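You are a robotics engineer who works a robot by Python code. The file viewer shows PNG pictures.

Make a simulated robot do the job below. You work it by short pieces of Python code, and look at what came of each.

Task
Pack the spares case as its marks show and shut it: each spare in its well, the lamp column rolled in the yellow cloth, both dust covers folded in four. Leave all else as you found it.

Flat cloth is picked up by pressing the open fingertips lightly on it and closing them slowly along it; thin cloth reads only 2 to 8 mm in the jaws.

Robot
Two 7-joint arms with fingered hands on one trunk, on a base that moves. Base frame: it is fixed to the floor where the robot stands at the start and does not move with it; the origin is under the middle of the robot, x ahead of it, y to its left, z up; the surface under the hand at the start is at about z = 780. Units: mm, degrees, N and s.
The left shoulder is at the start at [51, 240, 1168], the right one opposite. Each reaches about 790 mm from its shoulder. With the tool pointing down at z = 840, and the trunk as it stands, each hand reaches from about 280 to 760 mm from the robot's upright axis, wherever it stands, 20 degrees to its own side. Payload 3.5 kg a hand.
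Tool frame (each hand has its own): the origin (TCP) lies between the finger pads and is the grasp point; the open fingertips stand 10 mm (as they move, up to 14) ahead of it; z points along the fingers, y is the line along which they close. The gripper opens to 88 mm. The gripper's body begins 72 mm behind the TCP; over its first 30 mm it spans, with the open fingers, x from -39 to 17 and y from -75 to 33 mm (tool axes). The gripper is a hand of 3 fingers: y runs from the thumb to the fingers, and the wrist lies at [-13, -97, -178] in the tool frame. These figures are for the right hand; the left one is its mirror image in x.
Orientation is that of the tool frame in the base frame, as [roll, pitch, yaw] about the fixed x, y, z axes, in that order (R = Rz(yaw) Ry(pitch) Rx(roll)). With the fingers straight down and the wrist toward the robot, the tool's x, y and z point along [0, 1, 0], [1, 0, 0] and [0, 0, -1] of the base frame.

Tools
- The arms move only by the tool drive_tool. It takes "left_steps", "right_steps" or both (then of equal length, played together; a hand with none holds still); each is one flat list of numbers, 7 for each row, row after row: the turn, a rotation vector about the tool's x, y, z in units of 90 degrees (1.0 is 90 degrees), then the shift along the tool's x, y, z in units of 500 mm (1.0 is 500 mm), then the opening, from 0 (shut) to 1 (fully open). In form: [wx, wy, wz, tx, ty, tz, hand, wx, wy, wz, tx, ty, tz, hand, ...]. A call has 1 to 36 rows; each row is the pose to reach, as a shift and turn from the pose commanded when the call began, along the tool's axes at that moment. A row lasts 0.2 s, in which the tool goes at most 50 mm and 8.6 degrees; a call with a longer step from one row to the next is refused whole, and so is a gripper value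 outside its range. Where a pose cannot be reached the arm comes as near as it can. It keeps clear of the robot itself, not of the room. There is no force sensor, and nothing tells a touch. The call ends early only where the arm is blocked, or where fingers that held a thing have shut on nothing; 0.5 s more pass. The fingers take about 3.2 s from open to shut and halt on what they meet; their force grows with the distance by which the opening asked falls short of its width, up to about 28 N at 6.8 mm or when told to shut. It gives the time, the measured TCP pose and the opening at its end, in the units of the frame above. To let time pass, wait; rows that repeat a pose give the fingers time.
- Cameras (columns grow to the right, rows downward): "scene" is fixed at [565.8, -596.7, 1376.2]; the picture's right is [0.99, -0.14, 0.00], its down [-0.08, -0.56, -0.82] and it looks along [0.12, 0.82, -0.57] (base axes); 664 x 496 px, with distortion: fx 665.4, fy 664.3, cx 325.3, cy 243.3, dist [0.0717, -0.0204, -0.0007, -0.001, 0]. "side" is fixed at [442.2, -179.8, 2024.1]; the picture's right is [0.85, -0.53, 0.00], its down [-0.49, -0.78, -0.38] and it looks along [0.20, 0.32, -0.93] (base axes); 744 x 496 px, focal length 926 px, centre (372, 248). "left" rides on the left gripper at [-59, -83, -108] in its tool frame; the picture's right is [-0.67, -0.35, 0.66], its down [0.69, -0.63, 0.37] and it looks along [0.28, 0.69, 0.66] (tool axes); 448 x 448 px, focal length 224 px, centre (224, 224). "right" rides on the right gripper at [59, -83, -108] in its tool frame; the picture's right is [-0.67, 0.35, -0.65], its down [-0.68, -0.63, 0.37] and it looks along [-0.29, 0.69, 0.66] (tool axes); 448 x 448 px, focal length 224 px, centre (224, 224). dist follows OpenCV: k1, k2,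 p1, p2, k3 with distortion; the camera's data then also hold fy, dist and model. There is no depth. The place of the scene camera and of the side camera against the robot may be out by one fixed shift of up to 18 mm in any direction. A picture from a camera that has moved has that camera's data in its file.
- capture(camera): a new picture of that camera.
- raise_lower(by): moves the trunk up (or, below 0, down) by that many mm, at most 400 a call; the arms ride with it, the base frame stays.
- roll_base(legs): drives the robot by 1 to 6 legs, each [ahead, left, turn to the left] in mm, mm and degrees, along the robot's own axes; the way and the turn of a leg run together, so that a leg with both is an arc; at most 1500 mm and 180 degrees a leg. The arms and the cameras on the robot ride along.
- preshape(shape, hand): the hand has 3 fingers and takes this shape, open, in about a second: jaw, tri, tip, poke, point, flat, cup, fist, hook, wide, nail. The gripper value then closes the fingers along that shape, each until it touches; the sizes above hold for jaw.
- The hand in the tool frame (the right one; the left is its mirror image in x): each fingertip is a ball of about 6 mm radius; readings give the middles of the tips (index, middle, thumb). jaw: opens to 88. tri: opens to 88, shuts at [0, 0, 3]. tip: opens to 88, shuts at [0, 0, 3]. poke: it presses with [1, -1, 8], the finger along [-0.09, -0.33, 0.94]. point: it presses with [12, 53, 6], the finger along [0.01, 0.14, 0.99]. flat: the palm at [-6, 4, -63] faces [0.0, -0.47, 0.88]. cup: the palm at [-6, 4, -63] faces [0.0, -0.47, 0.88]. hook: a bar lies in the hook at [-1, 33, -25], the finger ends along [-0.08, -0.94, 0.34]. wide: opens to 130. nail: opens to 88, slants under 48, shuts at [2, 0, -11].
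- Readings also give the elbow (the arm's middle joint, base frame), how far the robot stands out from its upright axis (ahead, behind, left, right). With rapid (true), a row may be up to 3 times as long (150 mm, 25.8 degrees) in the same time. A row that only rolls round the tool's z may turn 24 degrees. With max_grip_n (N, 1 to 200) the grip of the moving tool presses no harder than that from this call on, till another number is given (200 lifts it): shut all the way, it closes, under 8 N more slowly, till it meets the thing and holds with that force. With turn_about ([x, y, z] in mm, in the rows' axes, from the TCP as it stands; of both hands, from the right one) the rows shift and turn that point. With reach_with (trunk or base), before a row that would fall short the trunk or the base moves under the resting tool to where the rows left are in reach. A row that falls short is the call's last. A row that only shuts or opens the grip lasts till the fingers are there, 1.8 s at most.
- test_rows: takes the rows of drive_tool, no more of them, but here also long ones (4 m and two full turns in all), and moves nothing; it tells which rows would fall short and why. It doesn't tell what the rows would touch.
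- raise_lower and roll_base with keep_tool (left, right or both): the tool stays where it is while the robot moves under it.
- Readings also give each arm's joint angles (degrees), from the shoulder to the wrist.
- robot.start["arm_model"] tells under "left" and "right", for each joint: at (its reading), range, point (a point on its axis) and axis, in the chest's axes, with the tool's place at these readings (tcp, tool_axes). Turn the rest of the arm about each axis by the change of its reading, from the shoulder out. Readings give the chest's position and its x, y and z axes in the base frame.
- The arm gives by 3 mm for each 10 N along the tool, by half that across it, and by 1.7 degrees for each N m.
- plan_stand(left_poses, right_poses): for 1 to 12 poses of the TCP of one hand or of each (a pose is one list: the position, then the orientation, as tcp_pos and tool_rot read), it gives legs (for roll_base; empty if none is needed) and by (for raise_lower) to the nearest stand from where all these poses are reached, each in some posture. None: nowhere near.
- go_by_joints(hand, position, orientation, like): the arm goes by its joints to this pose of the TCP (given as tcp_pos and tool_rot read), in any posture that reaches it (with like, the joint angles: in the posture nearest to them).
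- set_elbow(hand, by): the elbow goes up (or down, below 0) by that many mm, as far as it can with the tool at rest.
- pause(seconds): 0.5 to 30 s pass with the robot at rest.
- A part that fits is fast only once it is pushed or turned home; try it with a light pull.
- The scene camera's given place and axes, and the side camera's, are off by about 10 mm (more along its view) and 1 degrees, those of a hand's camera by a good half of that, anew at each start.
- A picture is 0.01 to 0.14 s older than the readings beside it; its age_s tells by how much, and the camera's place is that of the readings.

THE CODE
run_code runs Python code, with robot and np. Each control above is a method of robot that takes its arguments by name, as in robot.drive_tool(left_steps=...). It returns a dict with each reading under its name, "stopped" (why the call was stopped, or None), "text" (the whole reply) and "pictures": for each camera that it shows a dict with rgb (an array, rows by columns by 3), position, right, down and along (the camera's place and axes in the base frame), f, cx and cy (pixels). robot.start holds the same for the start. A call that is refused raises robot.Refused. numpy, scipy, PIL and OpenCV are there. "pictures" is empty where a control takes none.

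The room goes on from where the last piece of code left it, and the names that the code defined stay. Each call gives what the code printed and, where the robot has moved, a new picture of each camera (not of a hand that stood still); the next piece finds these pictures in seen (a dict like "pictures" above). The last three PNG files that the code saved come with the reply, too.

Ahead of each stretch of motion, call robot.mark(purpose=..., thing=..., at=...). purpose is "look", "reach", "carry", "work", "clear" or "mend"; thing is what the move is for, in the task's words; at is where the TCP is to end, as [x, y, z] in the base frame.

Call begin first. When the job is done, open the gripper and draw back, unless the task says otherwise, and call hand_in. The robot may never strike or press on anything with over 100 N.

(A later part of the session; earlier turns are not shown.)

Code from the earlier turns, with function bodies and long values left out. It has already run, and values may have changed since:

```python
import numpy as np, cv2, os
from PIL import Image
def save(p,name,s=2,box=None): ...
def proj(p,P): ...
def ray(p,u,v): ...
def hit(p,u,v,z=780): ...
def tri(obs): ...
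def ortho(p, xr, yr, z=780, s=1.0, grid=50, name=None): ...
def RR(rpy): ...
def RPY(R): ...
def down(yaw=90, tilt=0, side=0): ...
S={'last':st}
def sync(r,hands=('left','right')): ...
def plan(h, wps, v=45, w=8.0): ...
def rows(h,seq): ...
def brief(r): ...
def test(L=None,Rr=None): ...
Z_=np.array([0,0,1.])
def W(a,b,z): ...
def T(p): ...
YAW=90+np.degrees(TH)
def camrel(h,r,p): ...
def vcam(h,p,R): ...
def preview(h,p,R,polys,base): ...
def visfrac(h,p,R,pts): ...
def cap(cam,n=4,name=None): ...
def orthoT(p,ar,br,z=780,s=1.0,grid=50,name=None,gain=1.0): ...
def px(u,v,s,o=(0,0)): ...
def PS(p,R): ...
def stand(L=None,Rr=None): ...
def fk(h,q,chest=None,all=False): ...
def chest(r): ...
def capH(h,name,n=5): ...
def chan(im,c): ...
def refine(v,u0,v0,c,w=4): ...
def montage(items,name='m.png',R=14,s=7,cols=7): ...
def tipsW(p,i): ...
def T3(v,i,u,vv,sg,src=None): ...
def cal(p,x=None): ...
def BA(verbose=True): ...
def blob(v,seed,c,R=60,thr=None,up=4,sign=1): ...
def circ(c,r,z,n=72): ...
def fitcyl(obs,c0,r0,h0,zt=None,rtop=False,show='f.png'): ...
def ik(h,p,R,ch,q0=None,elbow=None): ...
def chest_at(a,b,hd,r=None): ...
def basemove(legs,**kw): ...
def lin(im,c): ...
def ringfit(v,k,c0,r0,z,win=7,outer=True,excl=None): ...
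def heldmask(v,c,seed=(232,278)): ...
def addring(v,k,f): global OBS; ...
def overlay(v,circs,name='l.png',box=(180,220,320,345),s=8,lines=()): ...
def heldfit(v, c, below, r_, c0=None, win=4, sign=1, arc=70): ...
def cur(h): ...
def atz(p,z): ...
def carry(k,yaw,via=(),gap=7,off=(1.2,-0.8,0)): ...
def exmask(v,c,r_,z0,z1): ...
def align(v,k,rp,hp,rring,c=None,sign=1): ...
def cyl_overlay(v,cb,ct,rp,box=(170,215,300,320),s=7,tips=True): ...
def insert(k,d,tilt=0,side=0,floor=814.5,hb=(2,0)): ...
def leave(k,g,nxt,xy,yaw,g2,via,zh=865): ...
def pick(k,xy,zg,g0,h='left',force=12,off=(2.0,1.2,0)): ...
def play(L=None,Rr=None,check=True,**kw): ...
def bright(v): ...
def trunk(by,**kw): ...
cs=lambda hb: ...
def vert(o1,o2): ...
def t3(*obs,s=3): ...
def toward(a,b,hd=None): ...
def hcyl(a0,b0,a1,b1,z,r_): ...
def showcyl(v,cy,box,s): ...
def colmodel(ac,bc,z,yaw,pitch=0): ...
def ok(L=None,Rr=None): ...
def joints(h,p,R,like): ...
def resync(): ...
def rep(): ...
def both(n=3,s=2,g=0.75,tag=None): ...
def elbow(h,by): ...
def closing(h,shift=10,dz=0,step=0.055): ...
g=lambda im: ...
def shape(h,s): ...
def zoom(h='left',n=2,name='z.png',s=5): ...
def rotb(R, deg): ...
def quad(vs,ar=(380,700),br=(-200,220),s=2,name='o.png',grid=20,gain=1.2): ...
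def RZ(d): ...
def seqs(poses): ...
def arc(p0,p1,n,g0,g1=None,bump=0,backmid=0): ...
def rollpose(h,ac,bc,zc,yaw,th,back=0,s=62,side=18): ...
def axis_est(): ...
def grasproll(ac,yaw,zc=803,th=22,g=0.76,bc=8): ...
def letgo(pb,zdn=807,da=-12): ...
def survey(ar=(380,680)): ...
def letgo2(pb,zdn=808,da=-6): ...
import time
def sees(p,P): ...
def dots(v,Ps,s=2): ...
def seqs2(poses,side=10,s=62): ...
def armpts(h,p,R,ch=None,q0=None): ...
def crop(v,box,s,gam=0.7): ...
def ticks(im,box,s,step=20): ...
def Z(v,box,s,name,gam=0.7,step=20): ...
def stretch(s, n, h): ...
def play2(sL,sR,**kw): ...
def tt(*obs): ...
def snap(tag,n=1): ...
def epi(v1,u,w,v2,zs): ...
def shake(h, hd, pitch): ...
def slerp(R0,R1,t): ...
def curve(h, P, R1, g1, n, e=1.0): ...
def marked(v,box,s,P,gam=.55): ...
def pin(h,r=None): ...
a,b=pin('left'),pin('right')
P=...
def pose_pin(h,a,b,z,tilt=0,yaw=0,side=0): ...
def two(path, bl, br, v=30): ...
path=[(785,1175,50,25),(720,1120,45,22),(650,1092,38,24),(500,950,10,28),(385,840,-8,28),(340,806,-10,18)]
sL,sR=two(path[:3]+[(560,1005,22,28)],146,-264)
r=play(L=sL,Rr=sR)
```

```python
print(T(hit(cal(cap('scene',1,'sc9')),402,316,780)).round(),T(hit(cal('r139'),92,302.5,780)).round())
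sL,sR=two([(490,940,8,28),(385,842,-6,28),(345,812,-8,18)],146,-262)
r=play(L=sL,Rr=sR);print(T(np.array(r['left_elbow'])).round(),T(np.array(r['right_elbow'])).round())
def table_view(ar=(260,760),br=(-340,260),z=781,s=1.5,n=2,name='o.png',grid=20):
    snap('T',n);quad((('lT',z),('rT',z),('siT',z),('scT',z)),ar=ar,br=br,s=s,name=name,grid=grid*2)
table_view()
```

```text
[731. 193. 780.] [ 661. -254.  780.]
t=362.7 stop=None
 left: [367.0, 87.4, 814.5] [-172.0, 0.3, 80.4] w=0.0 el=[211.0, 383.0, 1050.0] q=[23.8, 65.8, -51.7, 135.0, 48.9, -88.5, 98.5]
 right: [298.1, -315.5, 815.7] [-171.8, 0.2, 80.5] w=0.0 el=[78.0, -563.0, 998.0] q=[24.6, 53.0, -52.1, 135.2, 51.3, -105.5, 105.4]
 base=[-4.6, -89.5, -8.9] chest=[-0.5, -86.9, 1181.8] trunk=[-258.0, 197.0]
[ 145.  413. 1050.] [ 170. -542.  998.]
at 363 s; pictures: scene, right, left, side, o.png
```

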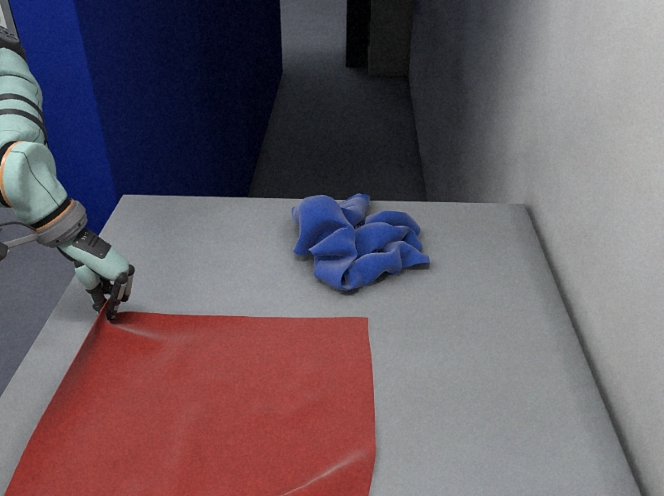

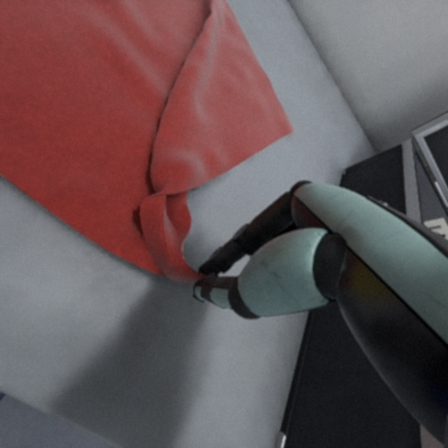

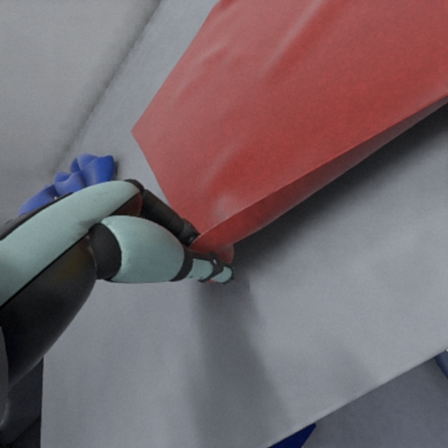

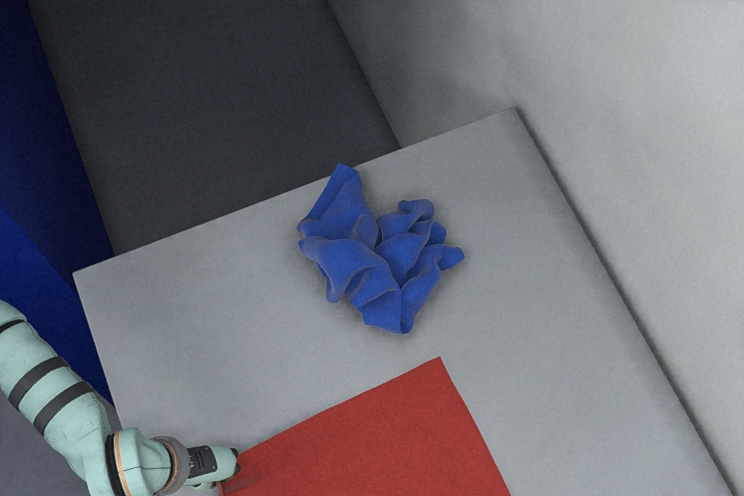

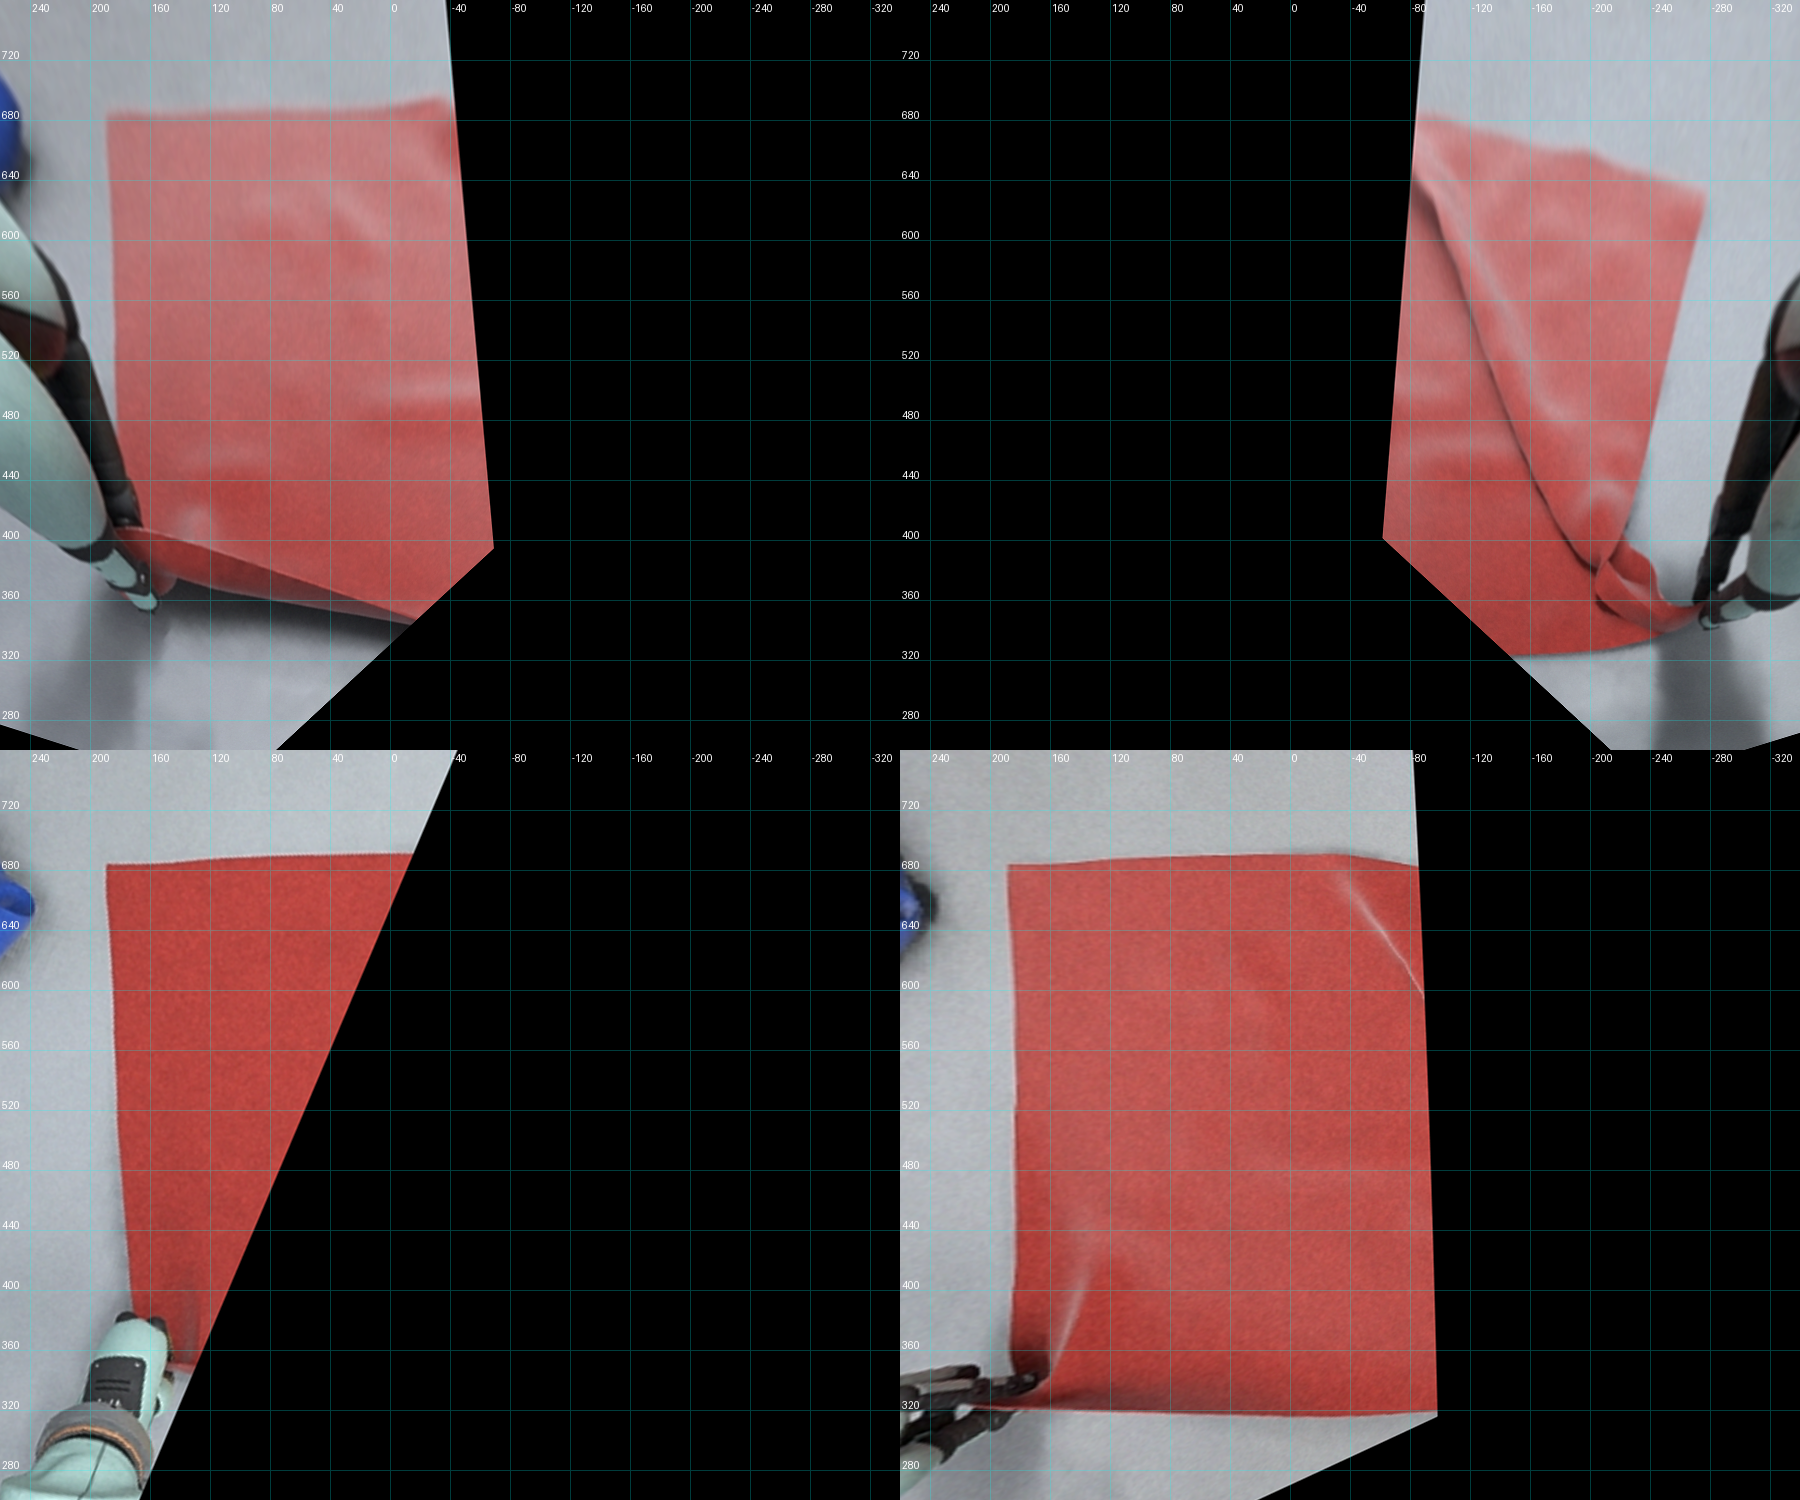

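```python
robot.mark(purpose='clear',thing='red dust cover',at=W(345,-290,850).round().tolist())
r=play(Rr=plan('right',[(None,None,0.5)]),quiet=True)
r=play(Rr=plan('right',[(*pose_pin('right',345,-283,850,-3),0.55,14)]),quiet=True)
time.sleep(0.5);snap('T',3)
Image.fromarray(np.hstack([crop('rT',(0,0,448,448),2,.7),orthoT(cal('rT'),(260,708),(-360,-40),z=781,s=2,grid=20,gain=1.3)])).save('o.png')
```

```text
at 366 s; pictures: scene, right, side, o.png
```

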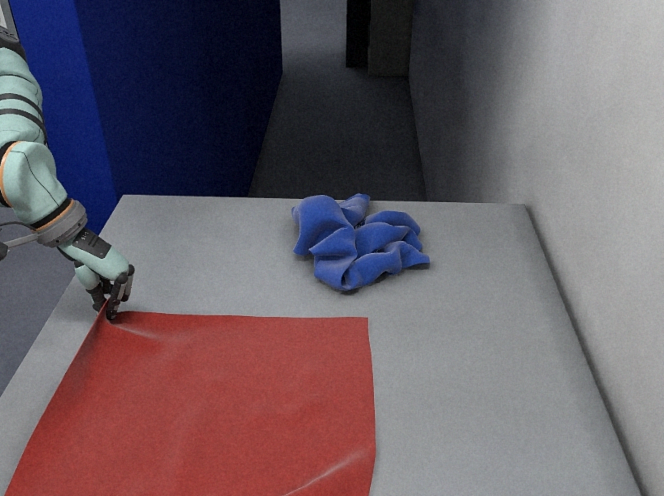

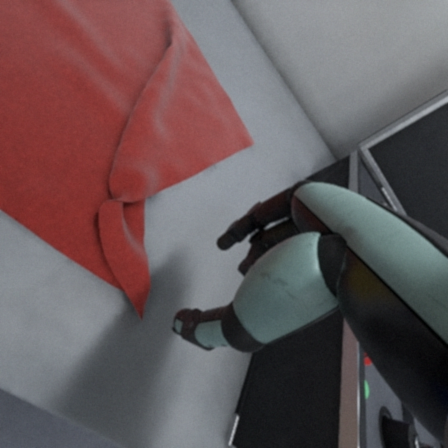

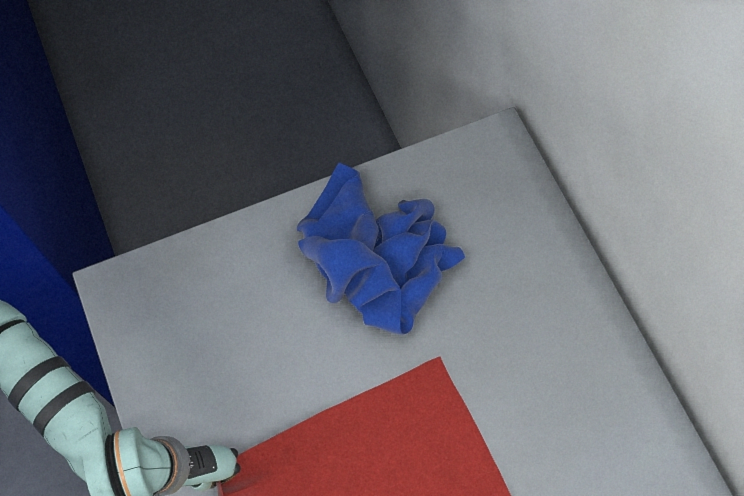

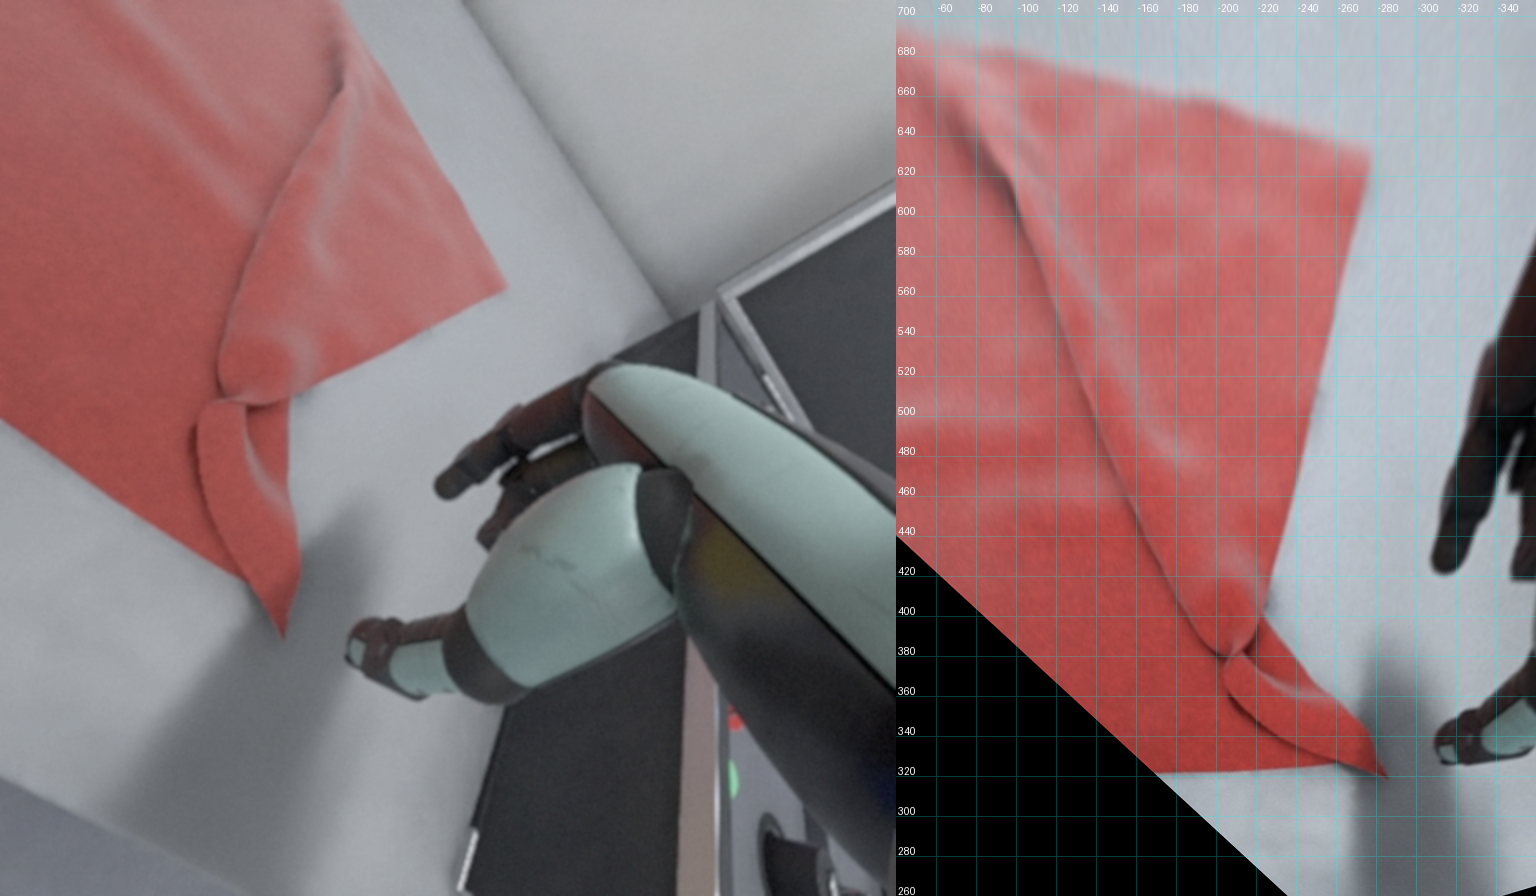

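```python
robot.mark(purpose='work',thing='red dust cover',at=W(562,-265,789).round().tolist())
O=np.array([690,-35.]);M=np.array([505,-221.])
def rot2(v,d): c,s_=np.cos(np.radians(d)),np.sin(np.radians(d));return np.array([c*v[0]-s_*v[1],s_*v[0]+c*v[1]])
wp=[(W(440,-245,850),down(YAW-8,1.2),0.55,35),(W(*M,812),down(YAW-11,1.2),0.55,30),(W(*M,795),None,None,10),(W(*M,788.8),None,None,6)]
for d in np.linspace(0,16,8)[1:]: wp.append((W(*(O+rot2(M-O,d)),788.8),down(YAW-11+d,1.2),None,12))
r=play(Rr=plan('right',wp));print(T(np.array(r['right_elbow'])).round())
snap('T',2)
Image.fromarray(np.hstack([crop('rT',(0,0,448,448),2,.7),crop('lT',(0,0,448,448),2,.7)])).save('o.png')
```

```text
OFF right [-0.   1.2  2.9] 0.3
t=369.7 stop=None
 left: [366.6, 87.8, 814.8] [-172.1, 0.3, 80.4] w=0.0 el=[211.0, 384.0, 1050.0] q=[23.8, 65.8, -51.7, 135.1, 49.0, -88.6, 98.6]
 right: [512.0, -352.9, 791.7] [179.0, -0.2, 85.3] w=51.0 el=[183.0, -526.0, 1025.0] q=[46.4, 44.9, -56.3, 91.8, 45.6, -67.6, 76.1]
 base=[-4.6, -89.5, -8.9] chest=[-0.8, -86.3, 1181.6] trunk=[-258.0, 197.0]
[ 267. -489. 1025.]
at 370 s; pictures: scene, right, side, o.png
```

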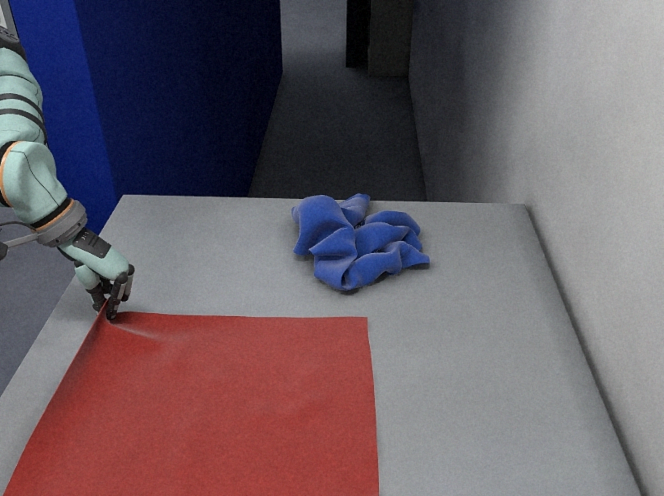

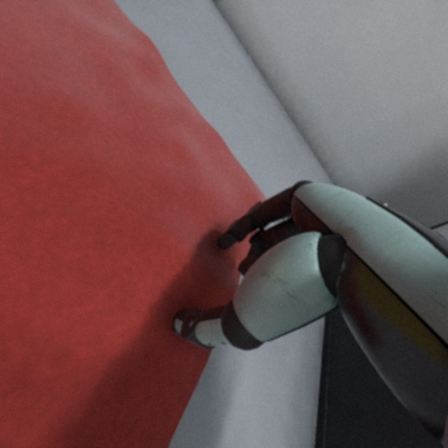

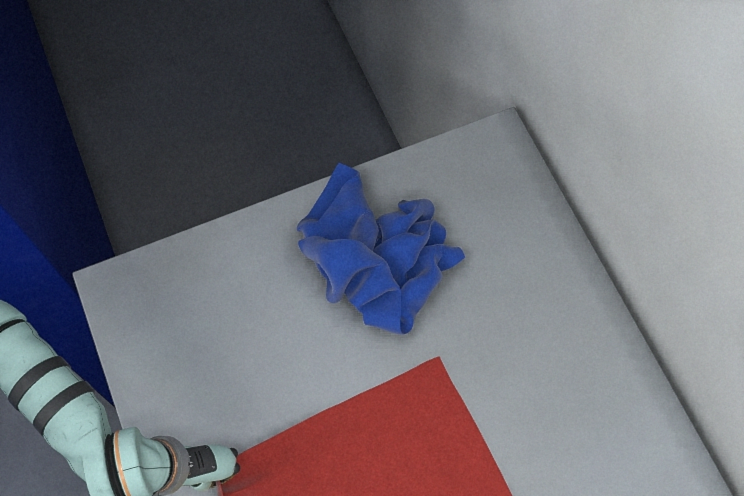

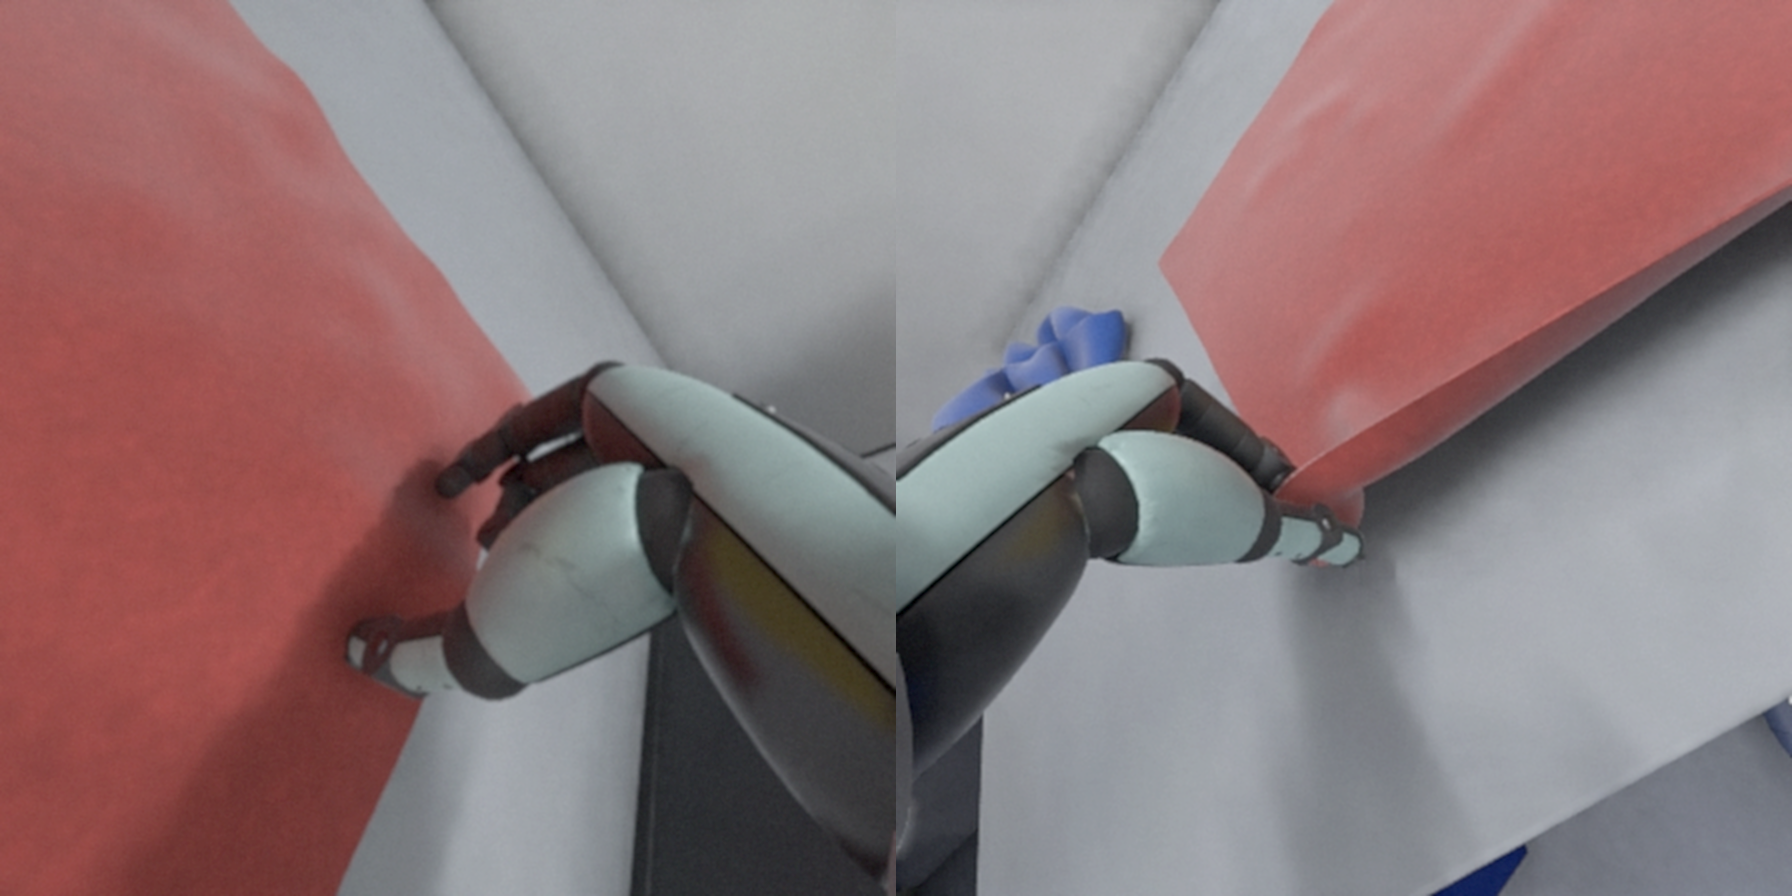

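```python
robot.mark(purpose='reach',thing='red dust cover',at=W(505,160,789).round().tolist())
r=play(L=plan('left',[(*pose_pin('left',338,152,797,-8),0,9)]),Rr=plan('right',[(W(562,-266,803),None,None,9)]),quiet=True)
r=play(L=plan('left',[(None,None,0.5)]),quiet=True)
sL=plan('left',[(*pose_pin('left',338,152,825,-6),0.52,14),(W(440,158,880),down(YAW,-8),0.52,32)])
sR=plan('right',[(W(545,-264,830),down(YAW+3,0),0.52,20),(W(440,-260,880),down(YAW,-8),0.52,32)])
r=play2(sL,sR);print(T(np.array(r['left_elbow'])).round(),T(np.array(r['right_elbow'])).round())
table_view()
```

```text
t=373.6 stop=None
 left: [461.2, 83.8, 879.3] [-171.7, 0.4, 80.4] w=45.1 el=[263.0, 366.0, 1084.0] q=[39.0, 66.3, -46.0, 124.1, 69.2, -89.3, 89.0]
 right: [391.0, -329.1, 879.6] [-172.2, 0.1, 80.4] w=45.9 el=[158.0, -569.0, 1065.0] q=[46.2, 56.8, -53.3, 125.2, 69.1, -101.7, 103.6]
 base=[-4.6, -89.5, -8.9] chest=[0.2, -87.1, 1182.2] trunk=[-258.0, 197.0]
[ 199.  404. 1084.] [ 250. -535. 1065.]
at 374 s; pictures: scene, right, left, side, o.png
```

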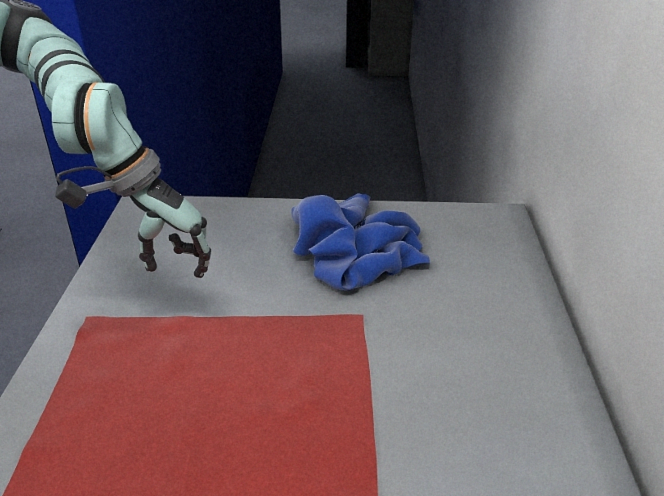

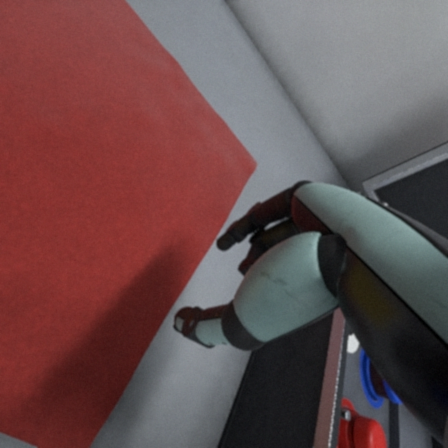

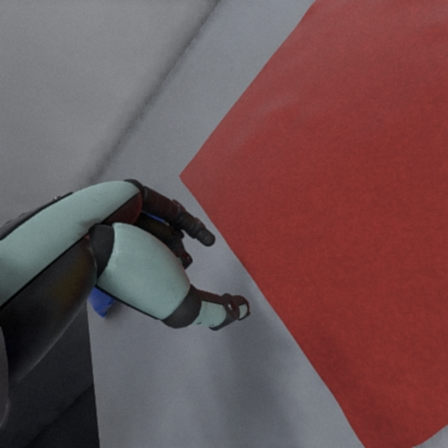

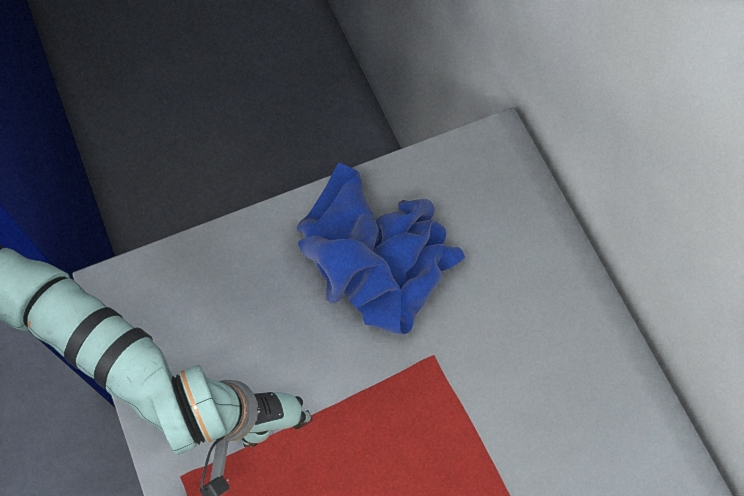

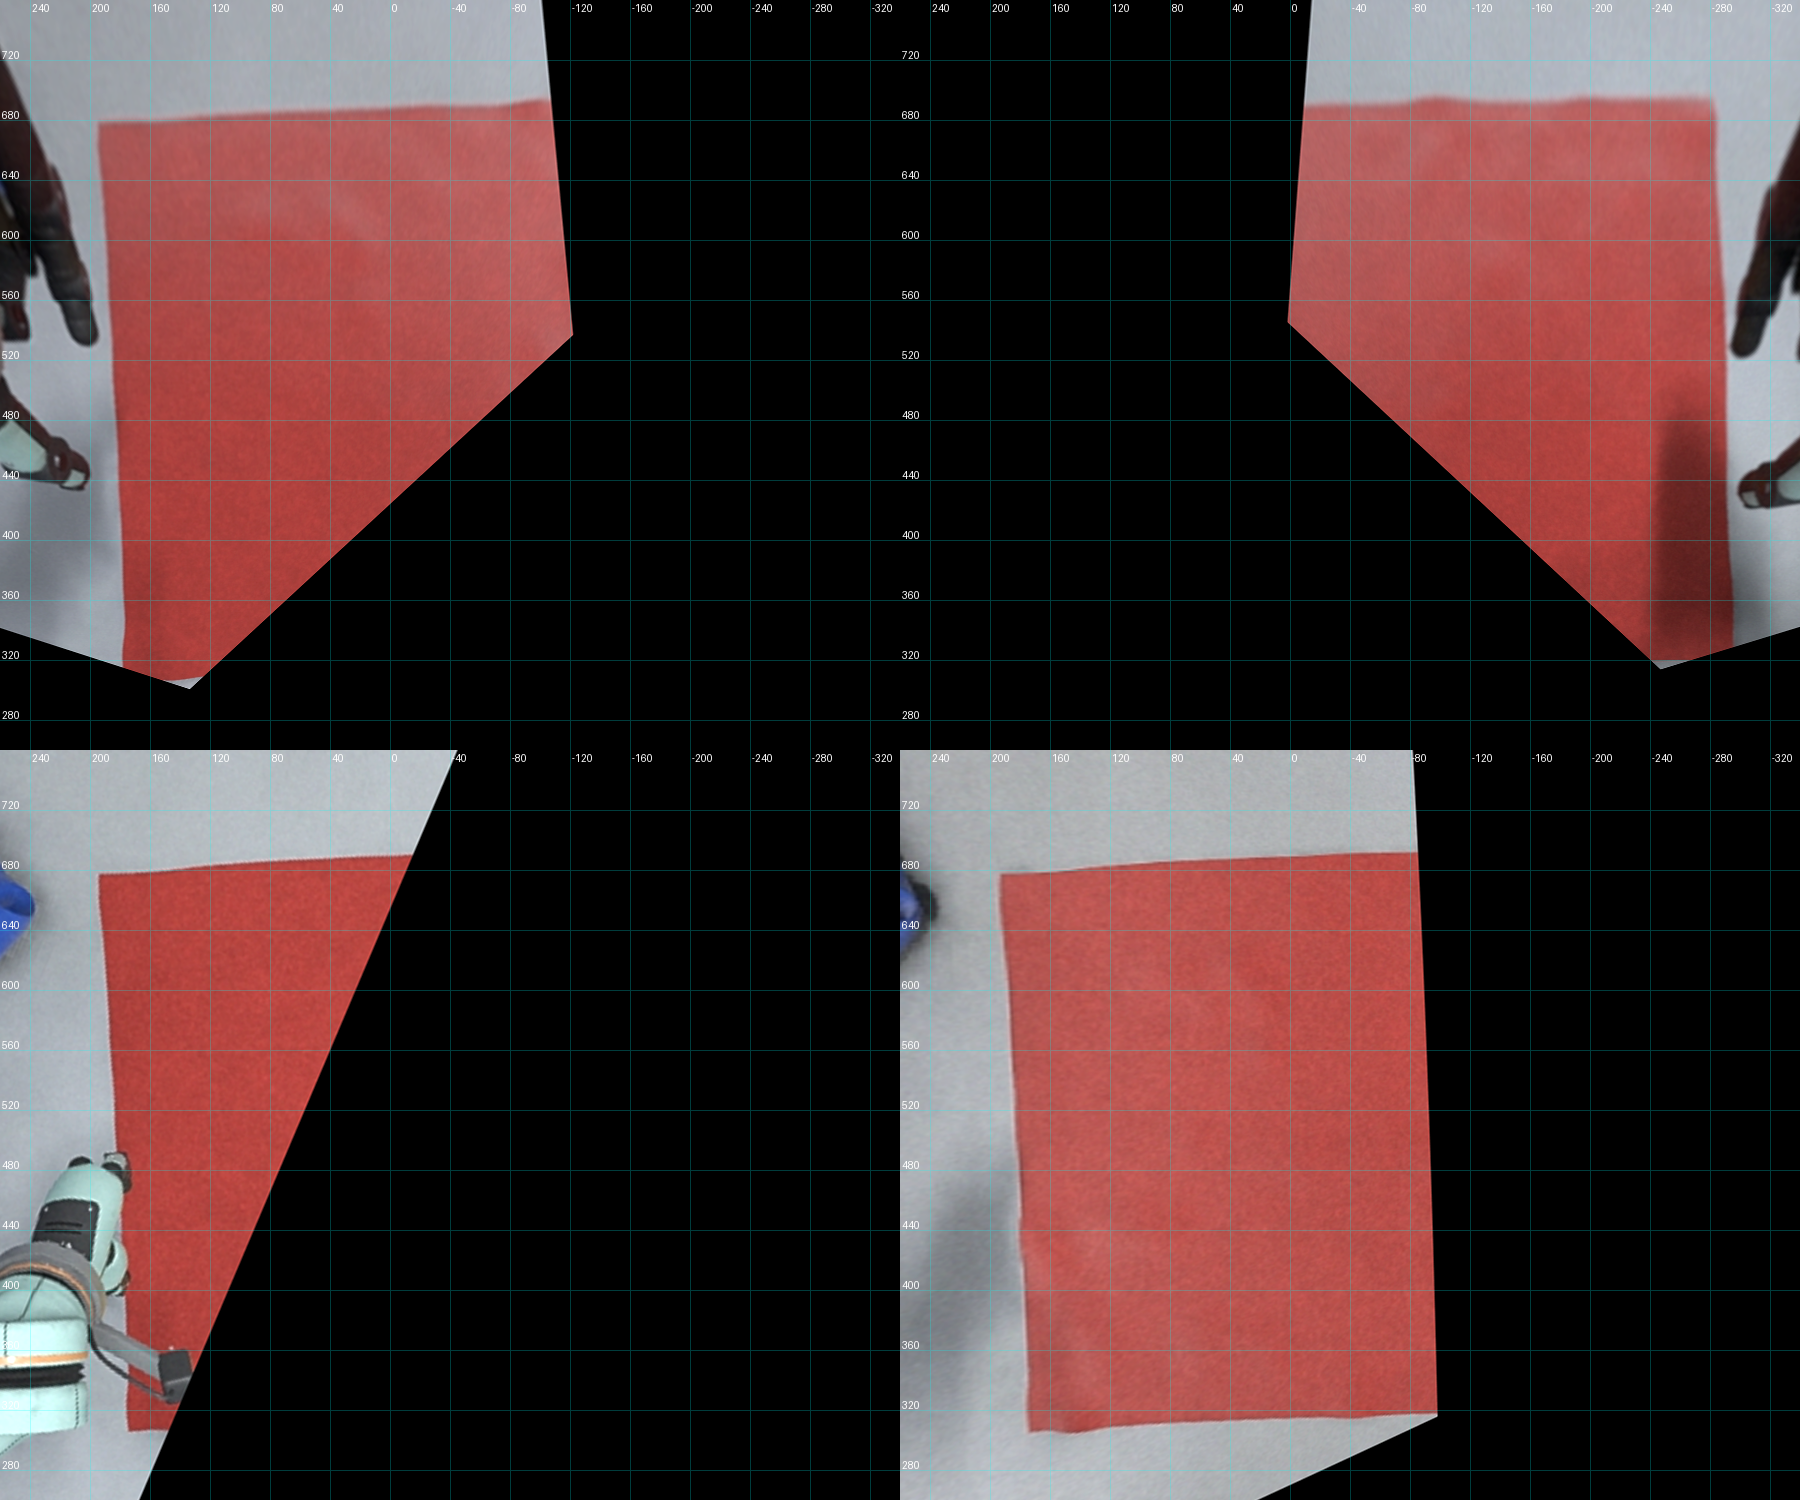

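```python
def tipmid(h):
    t=np.array(S['last'][h+'_fingertips']);m=(t[0]+t[2])/2;return np.array([m[0],m[1],0])
print(S['last']['left_fingertips'],S['last']['right_fingertips'])
def press(h,a,b,yaw,g_=0.52,z=788.5,tilt=1.2,via=None):
    R=down(YAW+yaw,tilt);p=W(a,b,z)-R@tipmid(h)
    return plan(h,(via or [])+[(p+Z_*22,R,g_,30),(p+Z_*7,R,g_,15),(p,R,g_,4)])
robot.mark(purpose='reach',thing='red dust cover',at=W(492.7,162,789).round().tolist())
sL=press('left',492.9,162,2.3);sR=press('right',506.7,-268,2.3)
r=play(L=sL,Rr=sR,quiet=True)
def tips(h,r=None):
    r=S['last'] if r is None else r
    return T(np.array(r[h+'_tcp_pos'])+np.array(r[h+'_fingertips'])@RR(r[h+'_tool_rot']).T)[[0,2]].round(1).tolist()
print(tips('left'),tips('right'))
robot.mark(purpose='work',thing='red dust cover',at=W(400,160,800).round().tolist())
r=play(L=plan('left',[(None,None,0)]*2),Rr=plan('right',[(None,None,0)]*2),max_grip_n=15,quiet=True)
print(tips('left'),tips('right'),r['left_grip_width'],r['right_grip_width'])
table_view();k=both(1)
```

```text
[[0.6, 28.7, 3.2], [6.6, -2.9, -40.1], [-0.4, -28.6, 3.1]] [[-0.3, 28.9, 2.9], [-7.0, -4.2, -39.6], [0.1, -29.8, 3.3]]
OFF right [-0.6  0.1  2.6] 0.5
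[[522.7, 163.5, 787.9], [464.7, 162.0, 788.6]] [[535.5, -267.1, 788.6], [476.8, -268.9, 787.4]]
OFF right [-0.3  0.5  2.8] 0.4
[[488.9, 158.5, 790.1], [477.2, 161.8, 787.5]] [[507.3, -265.4, 789.7], [495.9, -268.1, 788.0]] 0.0 0.0
views 140
at 379 s; pictures: scene, right, left, side, o.png, lr.png
```

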